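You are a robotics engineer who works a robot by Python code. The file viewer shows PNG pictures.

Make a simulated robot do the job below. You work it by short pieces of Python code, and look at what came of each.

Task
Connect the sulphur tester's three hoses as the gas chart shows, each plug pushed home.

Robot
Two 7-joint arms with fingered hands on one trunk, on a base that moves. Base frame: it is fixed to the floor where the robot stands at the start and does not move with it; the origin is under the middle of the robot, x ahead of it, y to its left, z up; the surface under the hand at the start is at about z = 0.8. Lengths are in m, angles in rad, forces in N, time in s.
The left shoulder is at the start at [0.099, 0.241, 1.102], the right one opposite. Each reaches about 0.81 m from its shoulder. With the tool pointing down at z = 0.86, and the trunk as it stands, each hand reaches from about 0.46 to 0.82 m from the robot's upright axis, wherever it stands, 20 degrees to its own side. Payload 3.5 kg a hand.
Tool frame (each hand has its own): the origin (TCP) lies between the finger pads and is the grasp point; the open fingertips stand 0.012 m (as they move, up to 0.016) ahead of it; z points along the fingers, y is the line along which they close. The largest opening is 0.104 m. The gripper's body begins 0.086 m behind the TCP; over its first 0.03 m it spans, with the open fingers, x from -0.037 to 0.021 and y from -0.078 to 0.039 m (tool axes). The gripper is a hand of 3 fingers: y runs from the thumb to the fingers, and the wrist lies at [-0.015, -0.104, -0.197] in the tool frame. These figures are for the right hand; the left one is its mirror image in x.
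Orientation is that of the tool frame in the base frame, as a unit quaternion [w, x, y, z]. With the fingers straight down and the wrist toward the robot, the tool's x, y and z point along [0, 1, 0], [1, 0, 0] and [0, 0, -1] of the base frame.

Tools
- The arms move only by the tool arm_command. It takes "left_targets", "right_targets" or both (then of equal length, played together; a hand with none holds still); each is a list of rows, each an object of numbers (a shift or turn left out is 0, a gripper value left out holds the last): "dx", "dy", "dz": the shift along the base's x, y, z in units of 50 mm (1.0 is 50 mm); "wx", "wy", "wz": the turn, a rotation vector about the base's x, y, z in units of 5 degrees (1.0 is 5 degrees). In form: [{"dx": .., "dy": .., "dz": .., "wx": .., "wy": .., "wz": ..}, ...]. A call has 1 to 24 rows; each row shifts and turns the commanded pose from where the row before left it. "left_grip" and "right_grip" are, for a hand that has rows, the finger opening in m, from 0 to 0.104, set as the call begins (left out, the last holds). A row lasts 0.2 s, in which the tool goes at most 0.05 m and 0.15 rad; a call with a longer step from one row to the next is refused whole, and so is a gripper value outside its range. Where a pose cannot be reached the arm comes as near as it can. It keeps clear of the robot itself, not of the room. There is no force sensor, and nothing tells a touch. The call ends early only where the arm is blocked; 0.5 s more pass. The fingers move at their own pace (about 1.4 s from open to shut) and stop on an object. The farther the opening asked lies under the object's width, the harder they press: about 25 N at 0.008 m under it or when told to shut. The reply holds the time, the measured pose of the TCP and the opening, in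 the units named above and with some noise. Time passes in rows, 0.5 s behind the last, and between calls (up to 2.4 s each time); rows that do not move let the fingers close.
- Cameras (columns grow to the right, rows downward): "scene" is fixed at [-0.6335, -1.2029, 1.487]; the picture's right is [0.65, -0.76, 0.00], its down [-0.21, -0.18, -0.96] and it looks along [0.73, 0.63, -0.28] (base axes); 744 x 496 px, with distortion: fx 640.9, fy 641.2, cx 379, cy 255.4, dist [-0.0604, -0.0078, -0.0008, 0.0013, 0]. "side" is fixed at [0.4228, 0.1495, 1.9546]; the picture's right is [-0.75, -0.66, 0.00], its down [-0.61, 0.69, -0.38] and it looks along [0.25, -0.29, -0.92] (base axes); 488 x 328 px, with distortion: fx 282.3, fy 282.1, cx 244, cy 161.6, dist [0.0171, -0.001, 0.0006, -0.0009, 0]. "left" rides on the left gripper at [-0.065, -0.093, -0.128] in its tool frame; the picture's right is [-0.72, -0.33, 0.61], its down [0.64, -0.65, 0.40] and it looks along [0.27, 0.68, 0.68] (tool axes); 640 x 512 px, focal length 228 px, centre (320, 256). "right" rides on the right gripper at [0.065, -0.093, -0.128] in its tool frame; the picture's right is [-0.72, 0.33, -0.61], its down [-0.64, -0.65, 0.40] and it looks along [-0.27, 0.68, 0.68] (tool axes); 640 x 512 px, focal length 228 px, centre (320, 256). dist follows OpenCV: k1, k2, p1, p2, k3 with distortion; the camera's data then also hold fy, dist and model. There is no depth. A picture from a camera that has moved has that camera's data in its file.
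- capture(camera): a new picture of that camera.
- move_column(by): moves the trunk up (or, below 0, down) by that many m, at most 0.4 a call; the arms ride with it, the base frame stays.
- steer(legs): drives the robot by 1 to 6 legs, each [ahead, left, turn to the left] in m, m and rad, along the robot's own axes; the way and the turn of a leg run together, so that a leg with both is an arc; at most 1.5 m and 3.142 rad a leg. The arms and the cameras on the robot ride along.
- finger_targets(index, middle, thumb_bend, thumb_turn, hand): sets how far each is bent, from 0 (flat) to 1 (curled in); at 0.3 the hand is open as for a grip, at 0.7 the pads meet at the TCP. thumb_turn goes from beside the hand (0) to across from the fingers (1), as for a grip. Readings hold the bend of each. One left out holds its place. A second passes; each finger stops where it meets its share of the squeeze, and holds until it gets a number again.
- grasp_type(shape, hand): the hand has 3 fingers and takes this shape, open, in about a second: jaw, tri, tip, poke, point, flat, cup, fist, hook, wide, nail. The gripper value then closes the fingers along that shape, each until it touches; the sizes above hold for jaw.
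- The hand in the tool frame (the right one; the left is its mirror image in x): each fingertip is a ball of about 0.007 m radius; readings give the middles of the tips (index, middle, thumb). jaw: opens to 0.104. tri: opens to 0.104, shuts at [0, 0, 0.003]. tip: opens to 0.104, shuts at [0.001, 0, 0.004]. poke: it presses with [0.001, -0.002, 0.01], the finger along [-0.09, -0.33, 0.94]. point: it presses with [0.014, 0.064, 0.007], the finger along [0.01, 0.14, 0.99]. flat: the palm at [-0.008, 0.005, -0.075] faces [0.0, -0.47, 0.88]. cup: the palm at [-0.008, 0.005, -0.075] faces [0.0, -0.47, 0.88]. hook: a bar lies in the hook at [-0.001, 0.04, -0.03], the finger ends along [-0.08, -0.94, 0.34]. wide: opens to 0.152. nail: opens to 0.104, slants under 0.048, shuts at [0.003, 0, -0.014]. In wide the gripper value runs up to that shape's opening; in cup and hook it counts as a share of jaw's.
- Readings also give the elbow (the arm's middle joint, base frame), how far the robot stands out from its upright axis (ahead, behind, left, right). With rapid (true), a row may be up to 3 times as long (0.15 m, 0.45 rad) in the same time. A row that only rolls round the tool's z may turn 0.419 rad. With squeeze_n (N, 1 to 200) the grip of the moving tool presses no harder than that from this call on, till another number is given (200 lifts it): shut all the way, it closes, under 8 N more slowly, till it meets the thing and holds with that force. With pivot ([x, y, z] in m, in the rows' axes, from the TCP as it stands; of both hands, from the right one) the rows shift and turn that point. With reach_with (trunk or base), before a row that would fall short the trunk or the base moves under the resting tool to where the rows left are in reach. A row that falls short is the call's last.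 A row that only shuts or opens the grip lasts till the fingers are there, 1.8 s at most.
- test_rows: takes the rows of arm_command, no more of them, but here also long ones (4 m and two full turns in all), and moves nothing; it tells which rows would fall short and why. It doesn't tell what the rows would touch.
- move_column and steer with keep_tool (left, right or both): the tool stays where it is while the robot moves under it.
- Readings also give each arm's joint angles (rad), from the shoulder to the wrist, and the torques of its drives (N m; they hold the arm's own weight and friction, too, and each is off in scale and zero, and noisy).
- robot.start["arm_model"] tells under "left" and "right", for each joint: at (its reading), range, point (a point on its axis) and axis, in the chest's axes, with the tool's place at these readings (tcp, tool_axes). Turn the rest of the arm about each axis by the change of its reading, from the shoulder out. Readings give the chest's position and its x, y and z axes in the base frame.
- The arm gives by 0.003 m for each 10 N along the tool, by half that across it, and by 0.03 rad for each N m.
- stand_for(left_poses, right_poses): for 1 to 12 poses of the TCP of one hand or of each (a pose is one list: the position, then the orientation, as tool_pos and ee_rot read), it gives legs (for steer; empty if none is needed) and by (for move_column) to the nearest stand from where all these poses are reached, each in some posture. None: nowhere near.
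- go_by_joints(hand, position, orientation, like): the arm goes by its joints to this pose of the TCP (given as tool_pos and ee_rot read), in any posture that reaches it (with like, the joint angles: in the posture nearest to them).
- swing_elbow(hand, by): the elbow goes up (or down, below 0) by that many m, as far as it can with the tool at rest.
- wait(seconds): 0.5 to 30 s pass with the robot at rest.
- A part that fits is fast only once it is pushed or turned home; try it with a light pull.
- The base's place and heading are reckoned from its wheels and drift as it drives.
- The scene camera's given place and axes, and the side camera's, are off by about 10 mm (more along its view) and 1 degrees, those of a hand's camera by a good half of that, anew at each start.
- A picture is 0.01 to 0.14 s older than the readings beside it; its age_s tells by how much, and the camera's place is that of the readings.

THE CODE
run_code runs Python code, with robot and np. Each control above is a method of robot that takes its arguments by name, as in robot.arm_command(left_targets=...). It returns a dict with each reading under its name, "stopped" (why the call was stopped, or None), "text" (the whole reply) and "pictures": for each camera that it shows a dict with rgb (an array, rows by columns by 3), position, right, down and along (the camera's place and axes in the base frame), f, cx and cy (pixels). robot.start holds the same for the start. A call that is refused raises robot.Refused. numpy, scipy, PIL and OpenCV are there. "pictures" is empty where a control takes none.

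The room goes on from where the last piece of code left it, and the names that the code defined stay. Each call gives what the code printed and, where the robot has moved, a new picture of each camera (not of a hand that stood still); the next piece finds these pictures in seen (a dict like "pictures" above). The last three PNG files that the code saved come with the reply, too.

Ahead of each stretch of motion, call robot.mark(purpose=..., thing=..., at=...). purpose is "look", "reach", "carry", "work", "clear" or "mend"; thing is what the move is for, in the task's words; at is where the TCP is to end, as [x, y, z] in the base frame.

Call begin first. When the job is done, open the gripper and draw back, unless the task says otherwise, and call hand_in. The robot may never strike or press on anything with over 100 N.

Request:
begin()

```text
The code runs in /workdir/runs/start0.
clock: 0.0
left_tool_pos: [0.4169, 0.1248, 1.1673]
left_ee_rot: [0.0, 0.707, 0.707, 0.0]
left_width: 0.1036
left_shape: jaw
left_bend: [0.3, 0.3, 0.3, 0.97]
left_fingertips: [[-0.0059, 0.0575, 0.0025], [0.0109, 0.0593, 0.0046], [-0.0001, -0.0585, 0.0017]]
left_joint angles: [2.244, 0.579, -1.052, 2.042, 1.609, -2.011, 1.428]
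left_joint torques: [10.14, -0.19, 5.03, -2.99, -0.58, 0.07, -0.01]
left_elbow: [0.3287, 0.3842, 1.2298]
right_tool_pos: [0.4676, -0.2627, 1.226]
right_ee_rot: [-0.001, 0.707, 0.707, 0.0]
right_width: 0.1034
right_shape: jaw
right_bend: [0.3, 0.3, 0.3, 0.97]
right_fingertips: [[0.0054, 0.0585, 0.0031], [-0.0115, 0.0597, 0.0042], [0.0, -0.0592, 0.002]]
right_joint angles: [2.285, 0.845, -1.025, 1.735, 1.534, -2.011, 0.853]
right_joint torques: [7.67, -2.28, 3.3, -1.09, -0.49, 0.47, -0.09]
right_elbow: [0.2854, -0.4493, 1.2186]
trunk travel left (down, up): [-0.2, 0.554]
robot x, y, heading: [0.0003, 0.002, 0.001]
stands out: [0.545, 0.24, 0.456, 0.526]
chest position: [0.0795, -0.0009, 1.1059]
chest axes: [[0.9752, 0.0, -0.2213], [0.0, 1.0, 0.0], [0.2213, 0.0, 0.9752]]
at 0 s; pictures: scene, right, left, side
```

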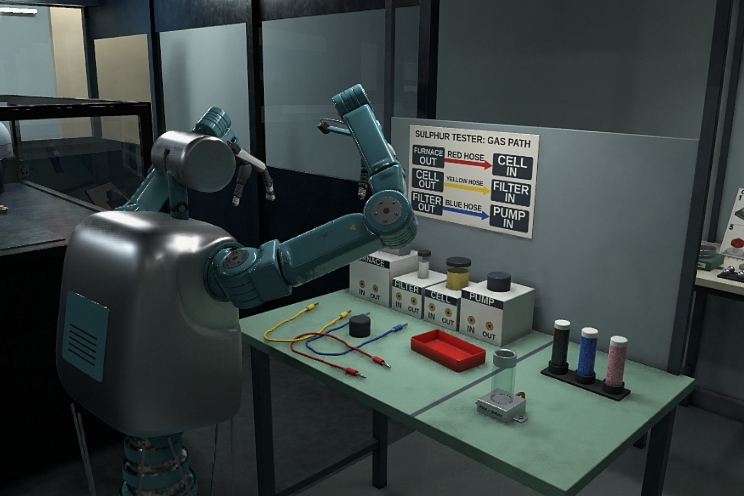

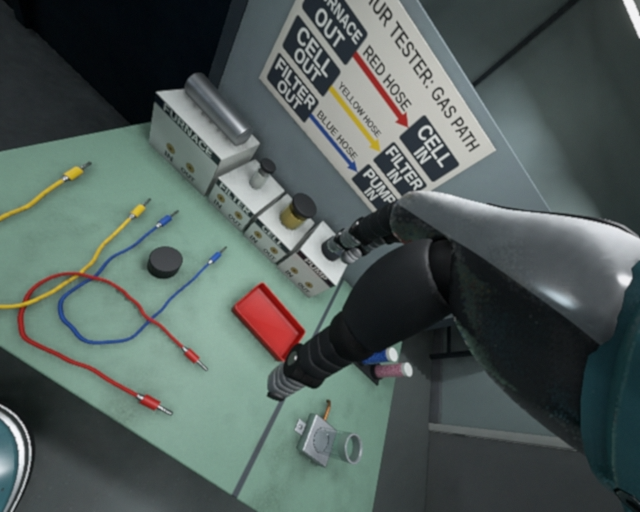

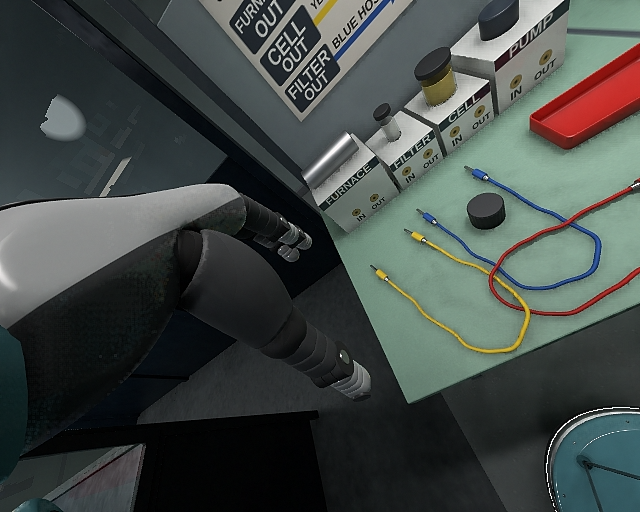

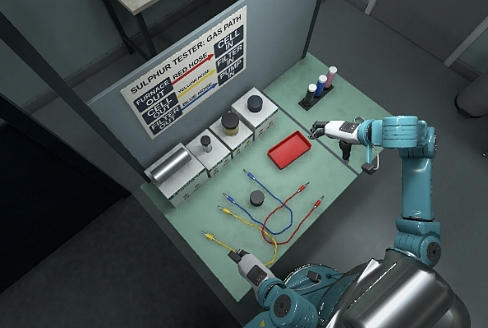

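```python
import numpy as np, cv2, json
from PIL import Image
s=robot.start
print(s.keys())
for k,p in s['pictures'].items():
    print(k,{a:(np.round(b,4).tolist() if a!='rgb' and not isinstance(b,str) else (b if isinstance(b,str) else b.shape)) for a,b in p.items()})
print(s['arm_model'])
def big(p,box=None,k=3,name='a.png'):
    im=Image.fromarray(p['rgb'].astype(np.uint8))
    if box: im=im.crop(box)
    im=im.resize((int(im.width*k),int(im.height*k)),Image.BICUBIC)
    im.save(name)
P0=s['pictures']
big(P0['scene'],(230,220,560,420),4,'a.png')
big(P0['left'],(290,0,640,400),3,'b.png')
big(P0['right'],(0,60,380,440),3,'c.png')
print([m for m in dir(robot) if not m.startswith('_')])
```

```text
dict_keys(['stopped', 'text', 'clock', 'left_tool_pos', 'left_ee_rot', 'left_width', 'left_shape', 'left_bend', 'left_fingertips', 'left_joint angles', 'left_joint torques', 'left_elbow', 'right_tool_pos', 'right_ee_rot', 'right_width', 'right_shape', 'right_bend', 'right_fingertips', 'right_joint angles', 'right_joint torques', 'right_elbow', 'trunk travel left (down, up)', 'robot x, y, heading', 'stands out', 'chest position', 'chest axes', 'pictures', 'arm_model'])
scene {'position': [-0.6335, -1.2029, 1.487], 'right': [0.6521, -0.7581, 0.0], 'down': [-0.209, -0.1798, -0.9612], 'along': [0.7287, 0.6268, -0.2757], 'f': 640.9, 'cx': 379.0, 'cy': 255.4, 'fy': 641.2, 'dist': [-0.0604, -0.0078, -0.0008, 0.0013, 0.0], 'model': 'radial', 'age_s': 0.093, 'rgb': (496, 744, 3)}
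right {'position': [0.376, -0.1969, 1.3544], 'right': [0.3275, -0.7193, 0.6126], 'down': [-0.6524, -0.6412, -0.4041], 'along': [0.6835, -0.2673, -0.6793], 'f': 228.4, 'cx': 320.0, 'cy': 256.0, 'age_s': 0.035, 'rgb': (512, 640, 3)}
left {'position': [0.3228, 0.0601, 1.2963], 'right': [-0.3258, -0.7184, -0.6147], 'down': [-0.6529, 0.6412, -0.4033], 'along': [0.6838, 0.2698, -0.6779], 'f': 228.4, 'cx': 320.0, 'cy': 256.0, 'age_s': 0.03, 'rgb': (512, 640, 3)}
side {'position': [0.4228, 0.1495, 1.9546], 'right': [-0.7509, -0.6604, 0.0], 'down': [-0.6097, 0.6933, -0.3841], 'along': [0.2537, -0.2885, -0.9233], 'f': 282.3, 'cx': 244.0, 'cy': 161.6, 'fy': 282.1, 'dist': [0.0171, -0.001, 0.0006, -0.0009, 0.0], 'model': 'radial', 'age_s': 0.108, 'rgb': (328, 488, 3)}
{'left': {'at': [2.24414, 0.58015, -1.05174, 2.04186, 1.6085, -2.0101, 1.42716], 'range': [[-1.15192, 2.96706], [-0.40143, 2.56563], [-2.56563, 2.56563], [0.03491, 2.51327], [-2.86234, 2.86234], [-2.00713, 2.00713], [-3.00197, 3.00197]], 'point': [[0.02, 0.1735, 0.0], [0.02, 0.2405, 0.0], [0.0792, 0.2901, 0.0472], [0.219, 0.385, 0.177], [0.2151, 0.3097, 0.2325], [0.1695, 0.1401, 0.3032], [0.2115, 0.1402, 0.2677]], 'axis': [[0.0, -1.0, 0.0], [-0.6236, 0.0, 0.7817], [-0.6538, -0.5482, -0.5216], [0.7541, -0.4149, -0.5091], [0.2409, 0.8959, -0.3733], [-0.639, -0.1431, -0.7558], [-0.7636, -0.0003, 0.6457]], 'slides': [False, False, False, False, False, False, False], 'tcp': [0.315, 0.1251, 0.134], 'tool_axes': [[-0.0002, 1.0, 0.0001], [0.9752, 0.0002, 0.2213], [0.2213, 0.0002, -0.9752]]}, 'right': {'at': [2.28464, 0.84456, -1.02521, 1.73538, 1.53397, -2.0101, 0.85416], 'range': [[-1.15192, 2.96706], [-0.40143, 2.56563], [-2.56563, 2.56563], [0.03491, 2.51327], [-2.86234, 2.86234], [-2.00713, 2.00713], [-3.00197, 3.00197]],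 'point': [[0.02, -0.1735, 0.0], [0.02, -0.2405, 0.0], [0.0654, -0.3082, 0.0393], [0.1755, -0.4497, 0.1544], [0.1957, -0.4075, 0.2354], [0.2069, -0.2783, 0.3734], [0.2489, -0.2783, 0.3379]], 'axis': [[0.0, -1.0, 0.0], [0.6547, 0.0, -0.7559], [0.5019, -0.7477, 0.4347], [-0.853, -0.3446, 0.392], [0.0592, 0.6824, 0.7286], [0.4868, -0.6569, 0.5758], [0.7636, 0.0, -0.6457]], 'slides': [False, False, False, False, False, False, False], 'tcp': [0.3524, -0.2632, 0.2041], 'tool_axes': [[0.0, 1.0, 0.0001], [0.9752, -0.0001, 0.2213], [0.2213, 0.0, -0.9752]]}}
['Refused', 'start']
at 0 s; pictures: a.png, b.png, c.png
```

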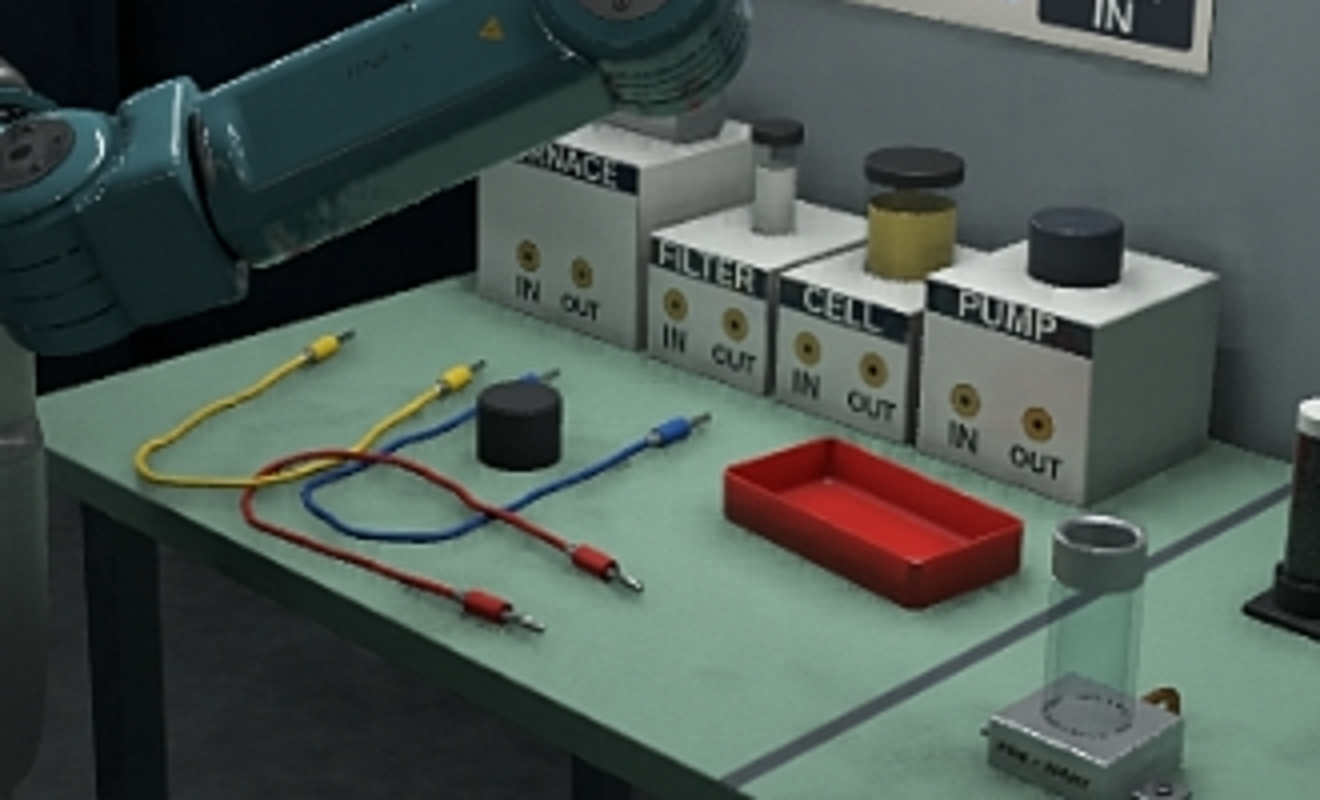

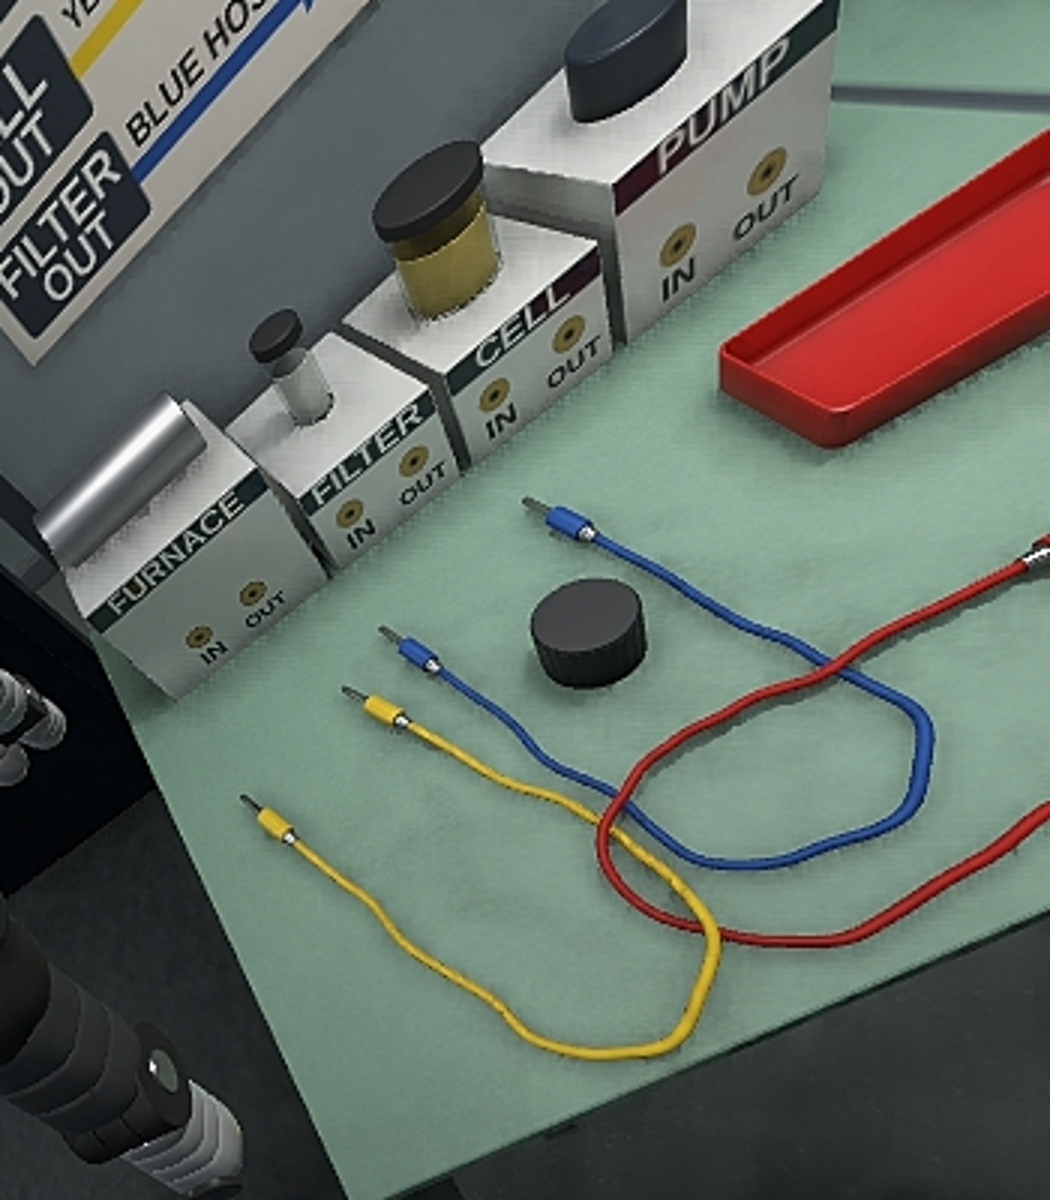

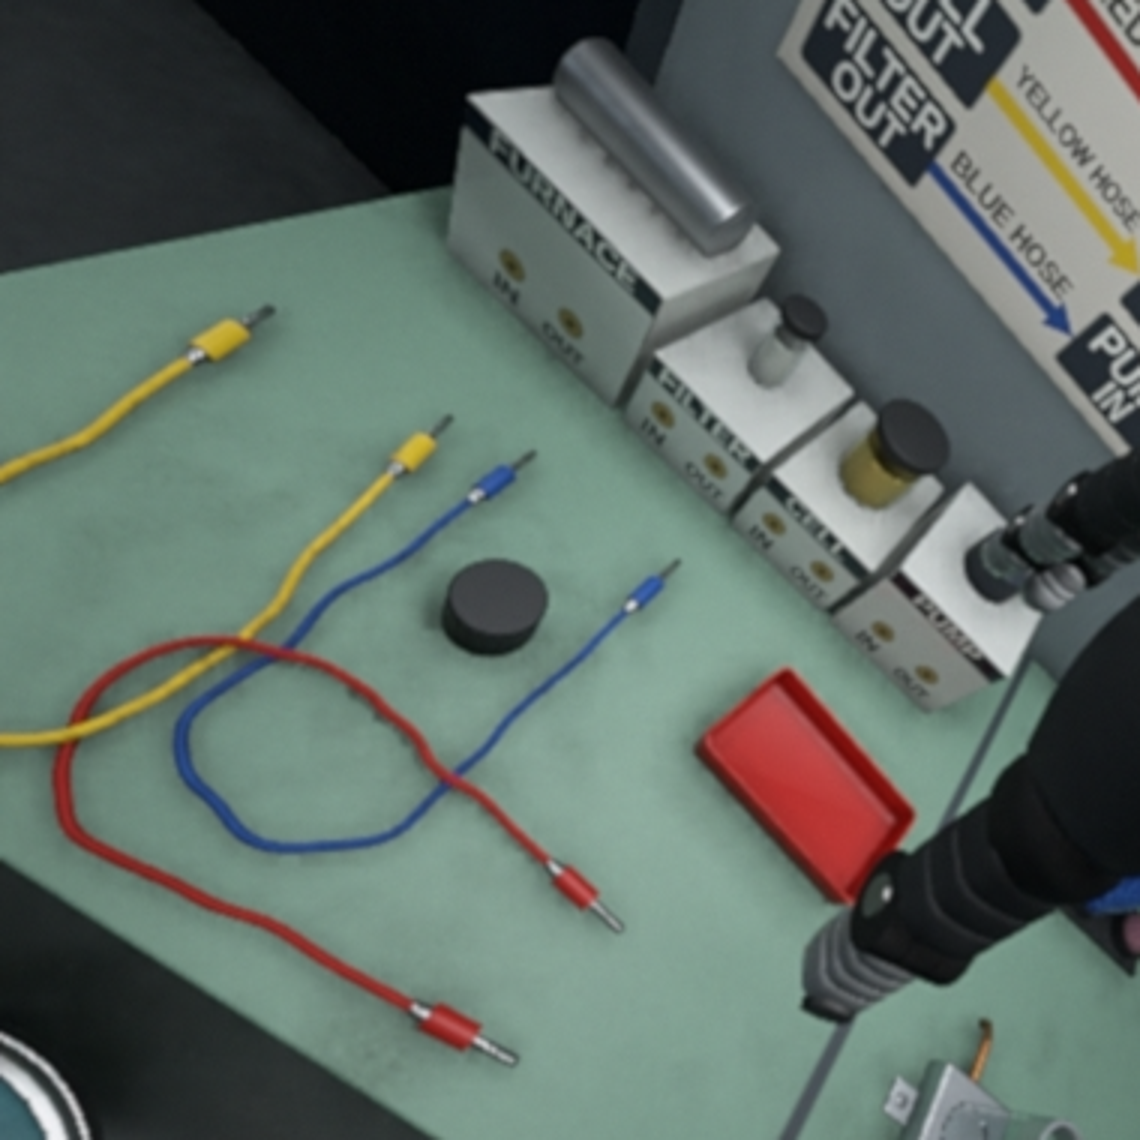

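```python
def avgcap(cam,n=6):
    ps=[robot.capture(camera=cam)['pictures'][cam] for i in range(n)]
    p=dict(ps[-1]); p['rgb']=np.mean([q['rgb'].astype(float) for q in ps],0)
    for k in ['position','right','down','along']: p[k]=np.mean([np.array(q[k]) for q in ps],0)
    return p,ps
r=robot.capture(camera='left'); print(r['text'])
A0={}
for c in ['scene','side','left','right']:
    A0[c],ps=avgcap(c,5)
    print(c,np.std([q['position'] for q in ps],0),np.std([q['along'] for q in ps],0))
print(robot.capture(camera='left')['text'])
def big(p,box=None,k=3,name='a.png',grid=0,pts=None,gain=1.0):
    a=np.clip(p['rgb']*gain,0,255).astype(np.uint8)
    if box is None: box=(0,0,a.shape[1],a.shape[0])
    im=Image.fromarray(a).crop(box)
    im=im.resize((int(im.width*k),int(im.height*k)),Image.BICUBIC)
    a=np.array(im)
    if grid:
        for x in range((box[0]//grid+1)*grid,box[2],grid):
            X=int((x-box[0]+.5)*k); cv2.line(a,(X,0),(X,10),(255,255,0),1); cv2.putText(a,str(x),(X-12,22),0,0.4,(255,255,0),1)
        for y in range((box[1]//grid+1)*grid,box[3],grid):
            Y=int((y-box[1]+.5)*k); cv2.line(a,(0,Y),(10,Y),(255,255,0),1); cv2.putText(a,str(y),(12,Y+4),0,0.4,(255,255,0),1)
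    if pts is not None:
        for q in pts:
            X,Y=(q[0]-box[0]+.5)*k,(q[1]-box[1]+.5)*k
            if abs(X)<1e4 and abs(Y)<1e4: cv2.drawMarker(a,(int(X),int(Y)),(255,0,255),cv2.MARKER_CROSS,9,1)
    Image.fromarray(a).save(name)
big(A0['scene'],(340,110,560,350),5,'a.png',20)
big(A0['side'],(130,60,370,300),5,'b.png',20)
```

```text
taken
scene [0. 0. 0.] [0. 0. 0.]
side [5.55111512e-17 0.00000000e+00 0.00000000e+00] [0. 0. 0.]
left [0. 0. 0.] [0. 0. 0.]
right [0. 0. 0.] [0. 0. 0.]
taken
at 0 s; pictures: a.png, b.png
```

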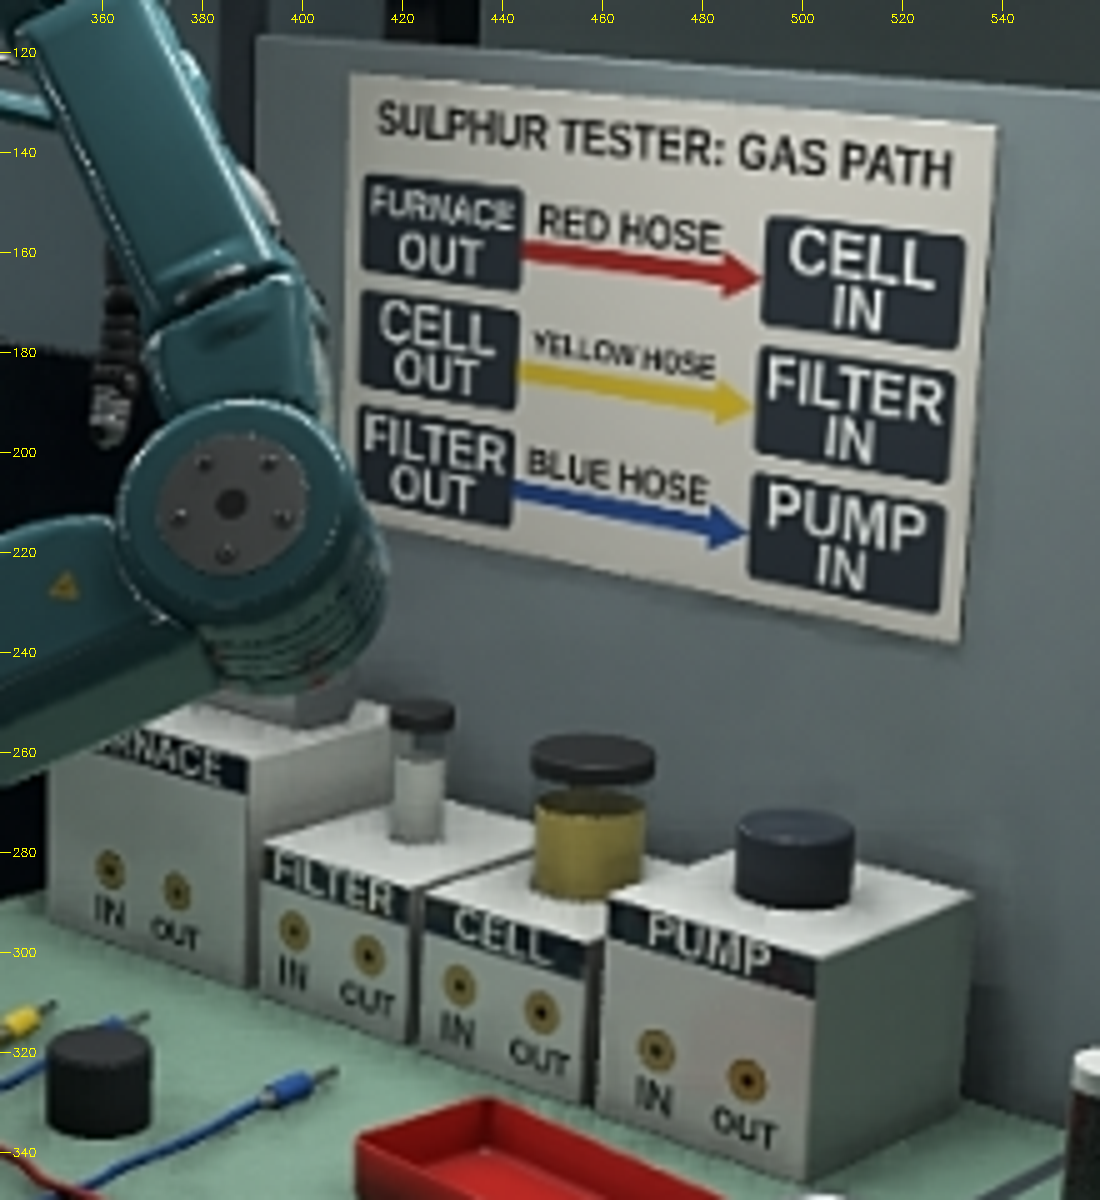

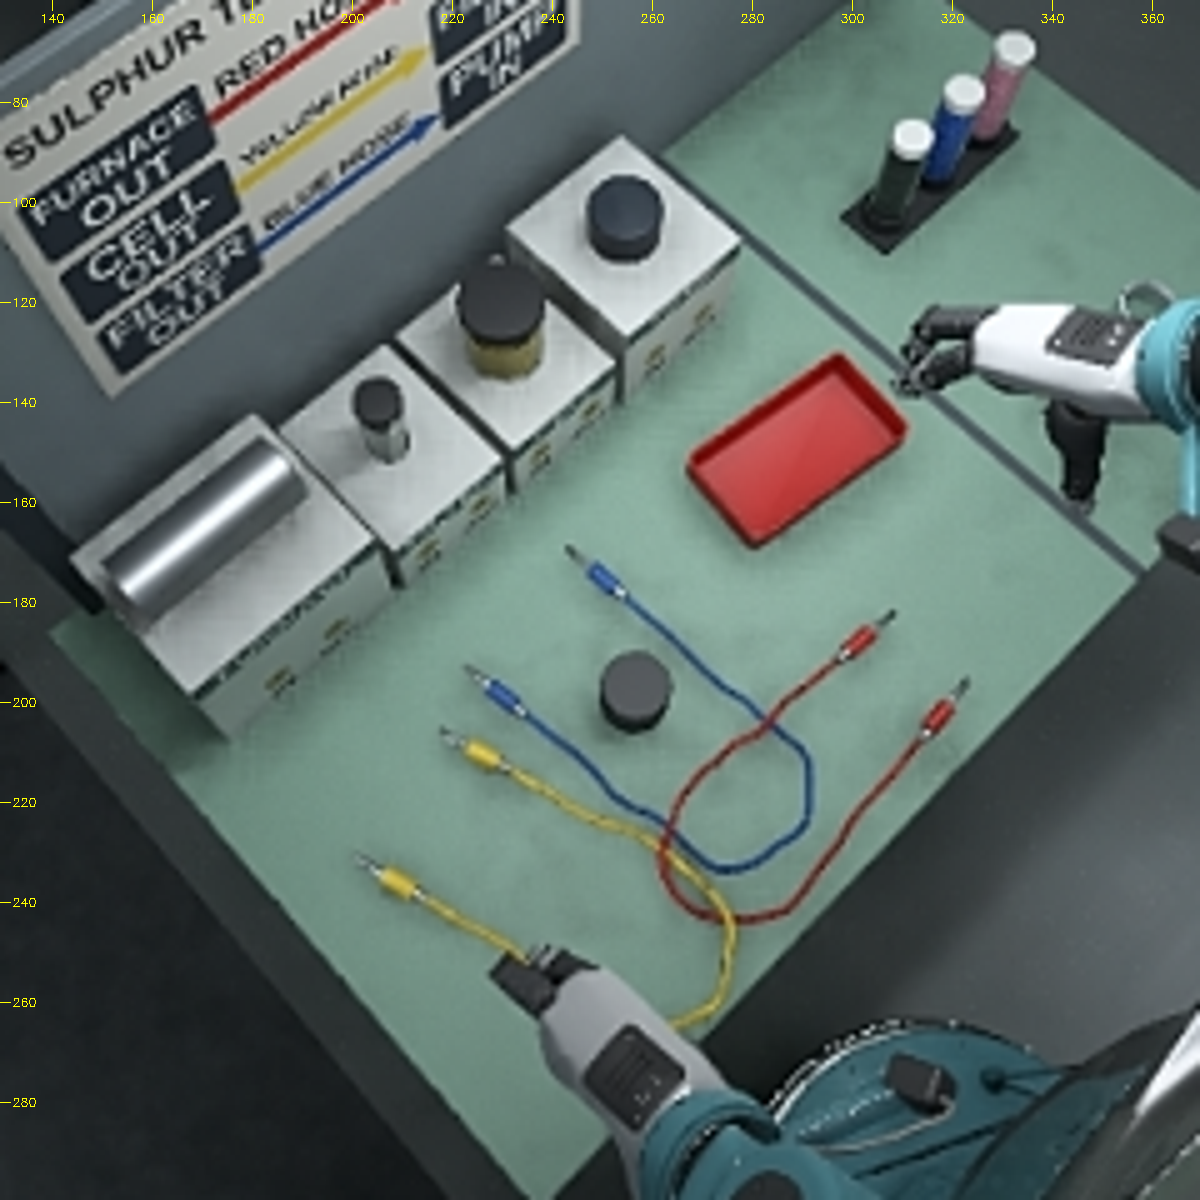

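```python
big(A0['left'],(330,20,580,240),5,'a.png',10)
big(A0['right'],(130,100,350,320),5,'b.png',10)
big(A0['left'],(360,150,640,410),4.5,'c.png',10)
```

```text
at 0 s; pictures: a.png, b.png, c.png
```

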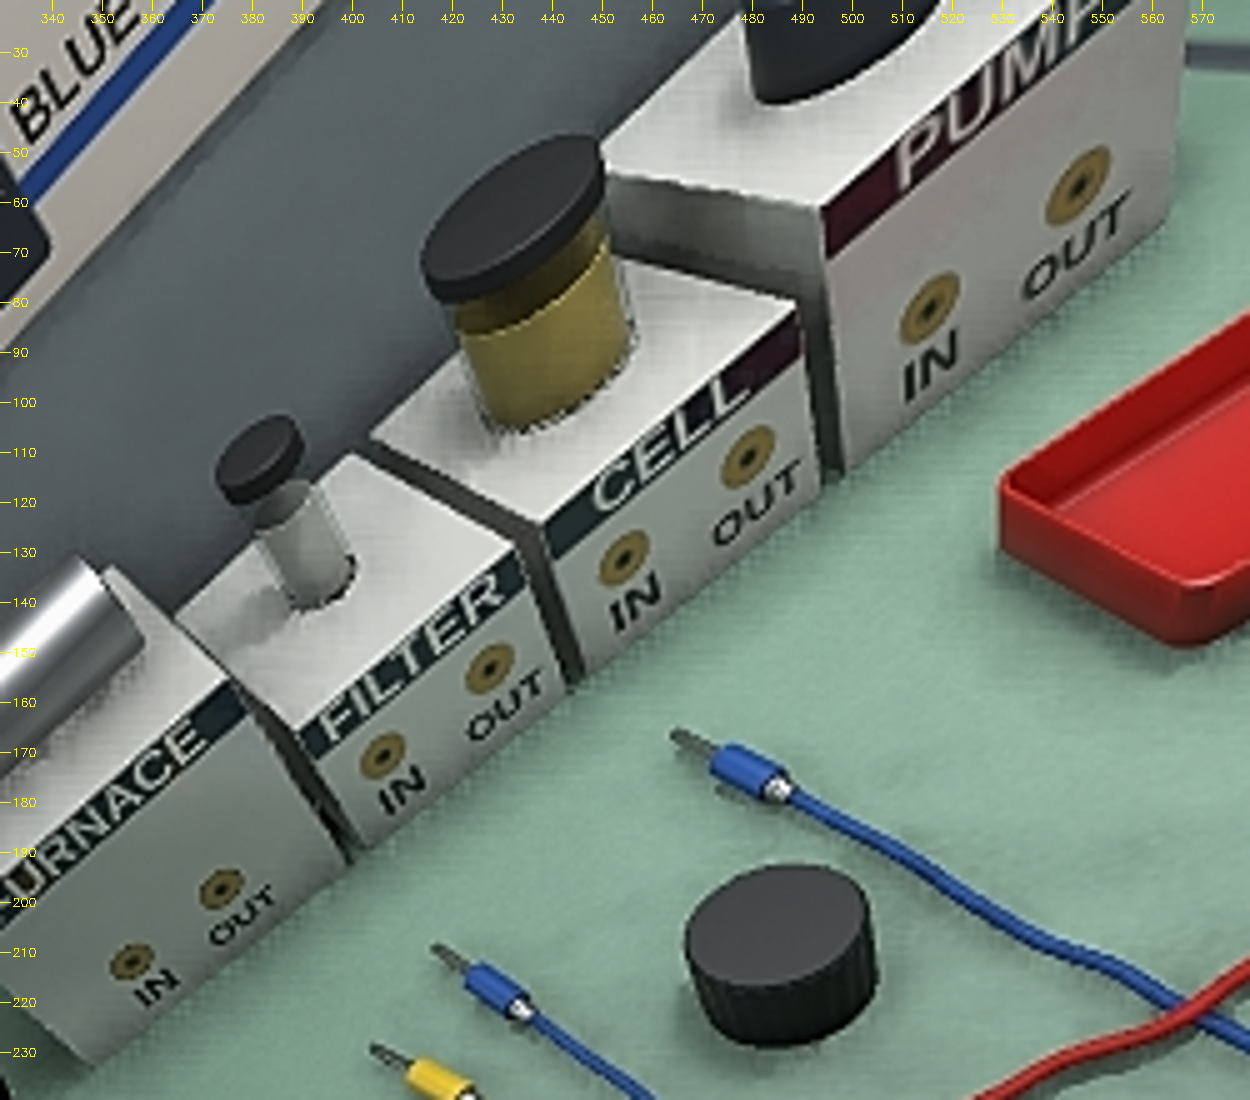

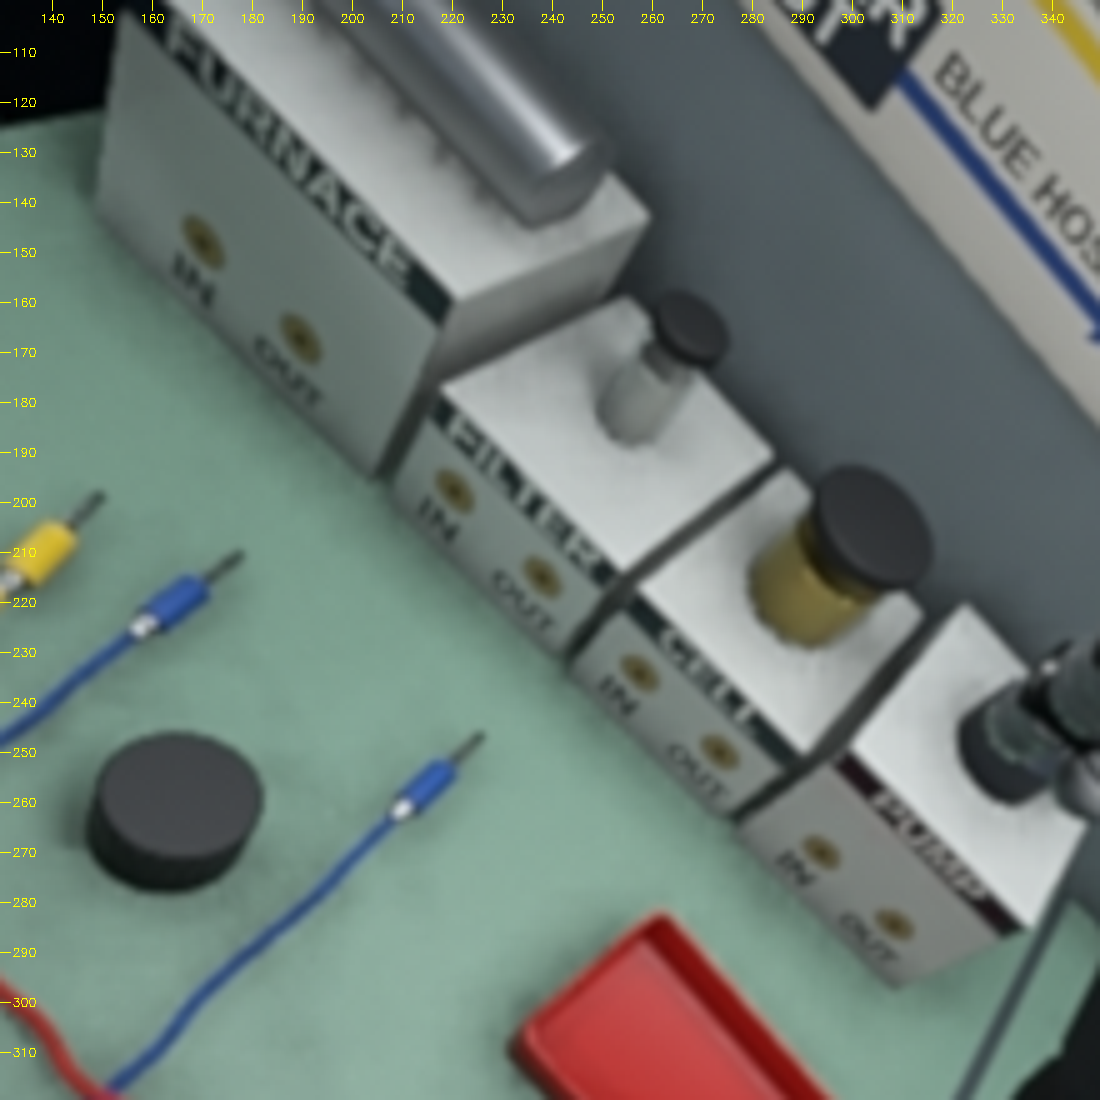

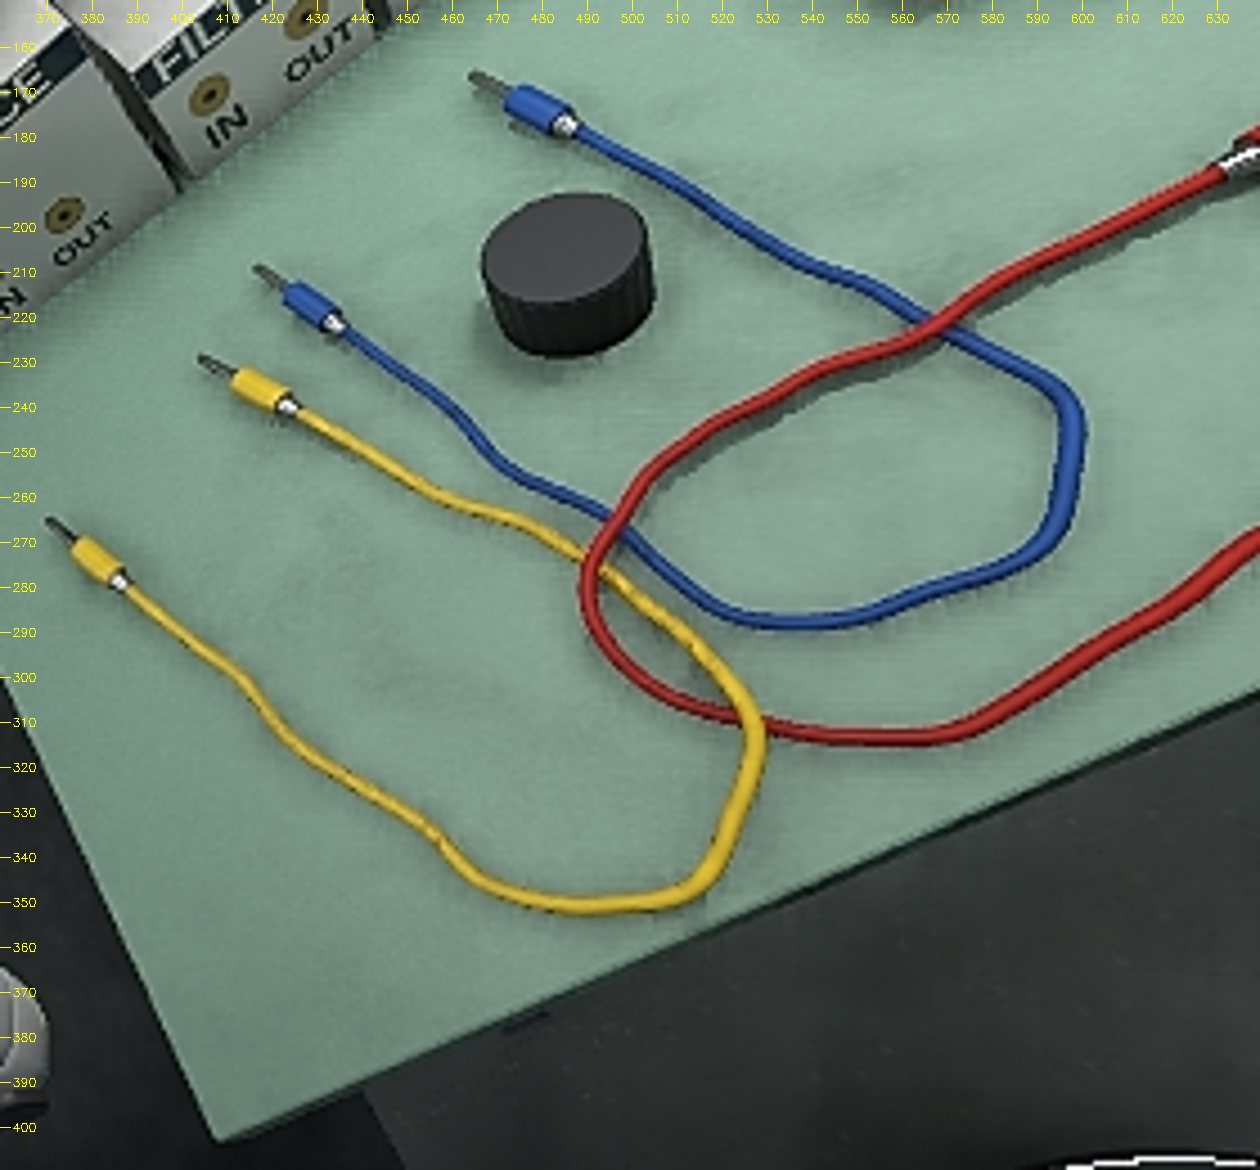

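```python
from scipy.spatial.transform import Rotation as Rot
from scipy.optimize import least_squares
def q2R(q): return Rot.from_quat([q[1],q[2],q[3],q[0]]).as_matrix()
def R2q(R):
    q=Rot.from_matrix(R).as_quat(); return [q[3],q[0],q[1],q[2]]
def camRp(p,corr=None):
    R=np.array([p['right'],p['down'],p['along']],float).T
    U,_,Vt=np.linalg.svd(R); R=U@Vt
    c=np.array(p['position'],float)
    if corr is not None:
        c=c+R@corr[:3]; R=R@Rot.from_rotvec(corr[3:6]).as_matrix()
    return R,c
def proj(p,X,corr=None):
    R,c=camRp(p,corr); Y=(np.atleast_2d(X)-c)@R
    x=Y[:,0]/Y[:,2]; y=Y[:,1]/Y[:,2]
    if 'dist' in p:
        k1,k2,p1,p2,k3=p['dist']; r2=x*x+y*y; f=1+k1*r2+k2*r2**2+k3*r2**3
        x,y=x*f+2*p1*x*y+p2*(r2+2*x*x), y*f+p1*(r2+2*y*y)+2*p2*x*y
    o=np.stack([p['f']*x+p['cx']-.5,p.get('fy',p['f'])*y+p['cy']-.5],1)
    return o[0] if np.ndim(X)==1 else o
def ray(p,uv,corr=None):
    R,c=camRp(p,corr)
    K=np.array([[p['f'],0,p['cx']-.5],[0,p.get('fy',p['f']),p['cy']-.5],[0,0,1]])
    n=cv2.undistortPoints(np.array(uv,float).reshape(1,1,2),K,np.array(p.get('dist',[0]*5),float)).ravel()
    d=R@np.array([n[0],n[1],1]); return c,d/np.linalg.norm(d)
def onz(p,uv,z,corr=None):
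    c,d=ray(p,uv,corr); return c+d*(z-c[2])/d[2]
def un(XY,box,k): return np.array(XY,float)/k+np.array(box[:2])-.5
SN=['FurIN','FurOUT','FilIN','FilOUT','CellIN','CellOUT','PumpIN','PumpOUT']
OBS=[]  # (cam, pic, name, uv, sigma)
def add(cam,pic,names,XY,box,k,s=0.4):
    for n,xy in zip(names,XY): OBS.append((cam,pic,n,un(xy,box,k),s))
add('left',A0['left'],SN,[(131,962),(221,889),(383,756),(490,669),(624,558),(748,457),(930,307),(1078,186)],(330,20),5,.3)
add('right',A0['right'],SN,[(203,242),(300,340),(454,490),(541,578),(639,673),(719,751),(820,852),(895,926)],(130,100),5,.3)
add('scene',A0['scene'],SN,[(110,869),(177,891),(294,931),(368,955),(459,986),(541,1013),(656,1050),(747,1081)],(340,110),5,.3)
add('side',A0['side'],SN,[(277,681),(336,630),(427,551),(479,506),(539,455),(589,411),(653,355),(701,313)],(130,60),5,.5)
add('left',A0['left'],['Y1','Y2','B1','B2','Y1t','Y2t','B1t','B2t','tabFL'],[(95,560),(260,390),(308,303),(533,106),(48,520),(200,358),(255,267),(470,76),(218,1141)],(360,150),4.5,.6)
add('right',A0['right'],['Y1','Y2','B1','B2','R1','R2','Y1t','Y2t','B1t','B2t','R1t','R2t'],[(221,340),(415,451),(494,482),(646,592),(574,886),(450,1026),(273,310),(451,417),(535,454),(679,562),(622,929),(517,1061)],(0,60),3,.6)
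add('scene',A0['scene'],['Y1','Y2','B2','R1','R2','Y1t','Y2t','B1t','B2t','R1t','R2t'],[(323,349),(456,378),(672,431),(594,562),(486,606),(354,333),(484,363),(560,372),(710,416),(642,588),(544,628)],(230,220),4,.6)
add('side',A0['side'],['Y1','Y2','B1','B2','R1','R2','Y1t','Y2t','B1t','B2t','R1t','R2t'],[(397,882),(483,753),(501,696),(602,577),(860,641),(938,716),(357,858),(442,731),(465,667),(567,547),(894,611),(967,679)],(130,60),5,.6)
add('side',A0['side'],['tabFL','puck','pumpTFL','pumpTFR','furTFR','cellTFR','cellTFL','chartBL'],[(541,1207),(636,686),(622,336),(741,240),(379,540),(615,362),(508,455),(113,394)],(130,60),5,.8)
add('scene',A0['scene'],['puck','pumpTFL','pumpTFR','furTFR','cellTFL'],[(99,1046),(608,899),(818,960),(249,756),(425,893)],(340,110),5,.7)
add('left',A0['left'],['puck','pumpTFL','furTFR','cellTFR','cellTFL'],[(779,925),(820,208),(232,677),(795,302),(540,525)],(330,20),5,.7)
add('right',A0['right'],['puck','pumpTFL','pumpTFR','furTFR','cellTFR','cellTFL'],[(180,795),(848,748),(1026,928),(454,299),(806,755),(636,586)],(130,100),5,.7)
add('left',A0['left'],['chartBL'],[(35,365)],(290,0),3,.8)
add('right',A0['right'],['chartBL'],[(778,52)],(0,60),3,.8)
CAMS=['scene','side','left','right']
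def tri(obs,C=None):
    A=np.zeros((3,3));b=np.zeros(3)
    for cam,pic,n,uv,s in obs:
        c,d=ray(pic,uv,None if C is None else C[cam]); M=np.eye(3)-np.outer(d,d); A+=M;b+=M@c
    return np.linalg.solve(A,b)
def BA(OBS,extra=None):
    names=sorted({o[2] for o in OBS if sum(q[2]==o[2] for q in OBS)>1})
    X0=np.array([tri([o for o in OBS if o[2]==n]) for n in names])
    ob=[o for o in OBS if o[2] in names]
    def f(v):
        C={c:v[6*i:6*i+6] for i,c in enumerate(CAMS)}; X=dict(zip(names,v[24:].reshape(-1,3)))
        r=[(proj(o[1],X[o[2]],C[o[0]])-o[3])/o[4] for o in ob]
        for c in CAMS:
            k=1 if c in('scene','side') else .55
            r.append(C[c]/np.array([.006,.006,.01,.01,.01,.01])/k)
        if extra: r.append(extra(C,X))
        return np.concatenate(r)
    s=least_squares(f,np.r_[np.zeros(24),X0.ravel()],x_scale=.01,loss='soft_l1',f_scale=2)
    v=s.x; C={c:v[6*i:6*i+6] for i,c in enumerate(CAMS)}; X=dict(zip(names,v[24:].reshape(-1,3)))
    for o in ob:
        e=proj(o[1],X[o[2]],C[o[0]])-o[3]
        if np.linalg.norm(e)>2.5*o[4]: print('res',o[0],o[2],e.round(2))
    return C,X
def ex(C,X):
    z=np.array([X[n][2] for n in SN]); z2=np.array([X[n][2] for n in ['Y1','Y2','B1','B2','R1','R2']])
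    return np.r_[(z-z.mean())/.0003,(z2-z2.mean())/.0007]
C,X=BA(OBS,ex)
np.set_printoptions(precision=4,suppress=True,linewidth=150)
for c in C: print(c,C[c])
for n in X: print(n,X[n])
for n in ['Y1','Y2','B1','B2','R1','R2']:
    d=X[n+'t']-X[n]; print(n,np.degrees(np.arctan2(d[1],d[0])),np.linalg.norm(d))
d=X['FurIN']-X['PumpOUT']; print(np.degrees(np.arctan2(d[1],d[0]))-90)
```

```text
scene [-0.0038 -0.0011  0.0043  0.0065  0.0084 -0.0082]
side [-0.0008  0.0025 -0.0089 -0.004  -0.0032  0.0001]
left [ 0.0004  0.0005  0.0052  0.002  -0.0022  0.0036]
right [ 0.0026  0.0013  0.0005  0.0009 -0.0041 -0.0151]
B1 [ 0.6645 -0.0328  0.8146]
B1t [ 0.7067 -0.0314  0.8127]
B2 [ 0.6707 -0.167   0.8145]
B2t [ 0.7126 -0.168   0.8124]
CellIN [ 0.776  -0.2055  0.8559]
CellOUT [ 0.7712 -0.2649  0.8558]
FilIN [ 0.7872 -0.0762  0.8559]
FilOUT [ 0.7816 -0.136   0.8559]
FurIN [0.8011 0.0829 0.8559]
FurOUT [0.7953 0.0228 0.8559]
PumpIN [ 0.7643 -0.3445  0.8559]
PumpOUT [ 0.7596 -0.4042  0.8558]
R1 [ 0.4708 -0.2663  0.8147]
R1t [ 0.4649 -0.309   0.8132]
R2 [ 0.3826 -0.2585  0.8147]
R2t [ 0.3831 -0.3017  0.8145]
Y1 [0.6242 0.1327 0.8144]
Y1t [0.6642 0.1405 0.813 ]
Y2 [0.6438 0.0136 0.8146]
Y2t [0.6838 0.0225 0.8135]
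cellTFL [ 0.7789 -0.1762  0.9039]
cellTFR [ 0.7718 -0.2956  0.9025]
chartBL [0.9628 0.0319 1.0679]
furTFR [ 0.7881 -0.0371  0.9557]
puck [ 0.5798 -0.1059  0.8506]
pumpTFL [ 0.7688 -0.3066  0.9325]
pumpTFR [ 0.7565 -0.4423  0.9328]
tabFL [0.3836 0.2304 0.807 ]
Y1 10.934830143393233 0.04082651537865663
Y2 12.54004006562557 0.04097872796582028
B1 1.9376038063281342 0.04234224896491922
B2 -1.329144174533978 0.042054039897526686
R1 -97.8375435538869 0.04311860463233192
R2 -89.31603326890014 0.043212331041870986
-4.876519463695516
at 0 s; pictures: none, as the robot has not moved
```

```python
def ortho(p,corr,z=0.812,x0=0.30,x1=0.85,y0=-0.50,y1=0.27,res=0.0007,name='a.png',pts=None,step=0.05):
    xs=np.arange(x1,x0,-res); ys=np.arange(y1,y0,-res)
    Xg,Yg=np.meshgrid(xs,ys,indexing='ij')
    W=np.stack([Xg.ravel(),Yg.ravel(),np.full(Xg.size,z)],1)
    uv=proj(p,W,corr).astype(np.float32)
    a=cv2.remap(np.clip(p['rgb'],0,255).astype(np.uint8),uv[:,0].reshape(Xg.shape),uv[:,1].reshape(Xg.shape),cv2.INTER_CUBIC)
    raw=a.copy()
    for x in np.arange(np.ceil(x0/step)*step,x1,step):
        r=int((x1-x)/res); cv2.line(a,(0,r),(12,r),(255,255,0),1); cv2.putText(a,'%.2f'%x,(14,r+4),0,.4,(255,255,0),1)
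    for y in np.arange(np.ceil(y0/step)*step,y1,step):
        c=int((y1-y)/res); cv2.line(a,(c,0),(c,12),(255,255,0),1); cv2.putText(a,'%.2f'%y,(c-16,24),0,.4,(255,255,0),1)
    if pts is not None:
        for q in pts: cv2.drawMarker(a,(int((y1-q[1])/res),int((x1-q[0])/res)),(255,0,255),cv2.MARKER_CROSS,9,1)
    if name: Image.fromarray(a).save(name)
    return raw
ortho(A0['right'],C['right'],name='a.png',pts=[X[n] for n in SN])
ortho(A0['left'],C['left'],z=.8145,x0=.60,x1=.73,y0=-.2,y1=.05,res=.0002,name='b.png',step=.01)
def toolR(hand,psi,t=15,roll=0):
    psi,t=np.radians(psi),np.radians(t)
    a=np.array([np.cos(psi),np.sin(psi),0]);up=np.array([0,0,1.])
    z=a*np.sin(t)-up*np.cos(t); x=(a*np.cos(t)+up*np.sin(t))*(1 if hand=='left' else -1)
    R=np.stack([x,np.cross(z,x),z],1)
    return Rot.from_rotvec(a*np.radians(roll)).as_matrix()@R
PSI=-4.9; NRM=np.array([np.cos(np.radians(PSI)),np.sin(np.radians(PSI)),0])
YAW={n:np.degrees(np.arctan2(*(X[n+'t']-X[n])[[1,0]])) for n in ['Y1','Y2','B1','B2','R1','R2']}
def pk(h,n): return list(X[n]+[0,0,.005])+R2q(toolR(h,YAW[n]))
def ins(h,n): return list(X[n]-NRM*.018)+R2q(toolR(h,PSI))
def sf(l,r):
    kw={}
    if l: kw['left_poses']=[[float(v) for v in p] for p in l]
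    if r: kw['right_poses']=[[float(v) for v in p] for p in r]
    try: print(robot.stand_for(**kw)['text'])
    except robot.Refused as e: print('ref',e)
sf(None,[pk('right','B2'),ins('right','PumpIN')])
sf(None,[pk('right','R2'),pk('right','R1')])
sf(None,[pk('right','R2'),pk('right','R1'),ins('right','FurOUT'),ins('right','CellIN')])
sf([pk('left','B1'),pk('left','Y1'),ins('left','FilOUT'),ins('left','FilIN')],[pk('right','B2'),ins('right','PumpIN'),pk('right','Y2'),ins('right','CellOUT')])
sf(None,[pk('right',n) for n in YAW]+[ins('right',n) for n in ['FurOUT','FilIN','FilOUT','CellIN','CellOUT','PumpIN']])
```

```text
legs: [[0.15, -0.15, 0.0]]
by: 0.0
legs: []
by: 0.1
legs: [[0.225, 0.0, 0.0], [0.0, 0.0, 0.524]]
by: 0.2
legs: [[0.225, -0.15, 0.0]]
by: 0.1
legs: [[0.225, -0.075, 0.0], [0.0, 0.0, 0.524]]
by: 0.2
at 0 s; pictures: scene, side, a.png, b.png
```

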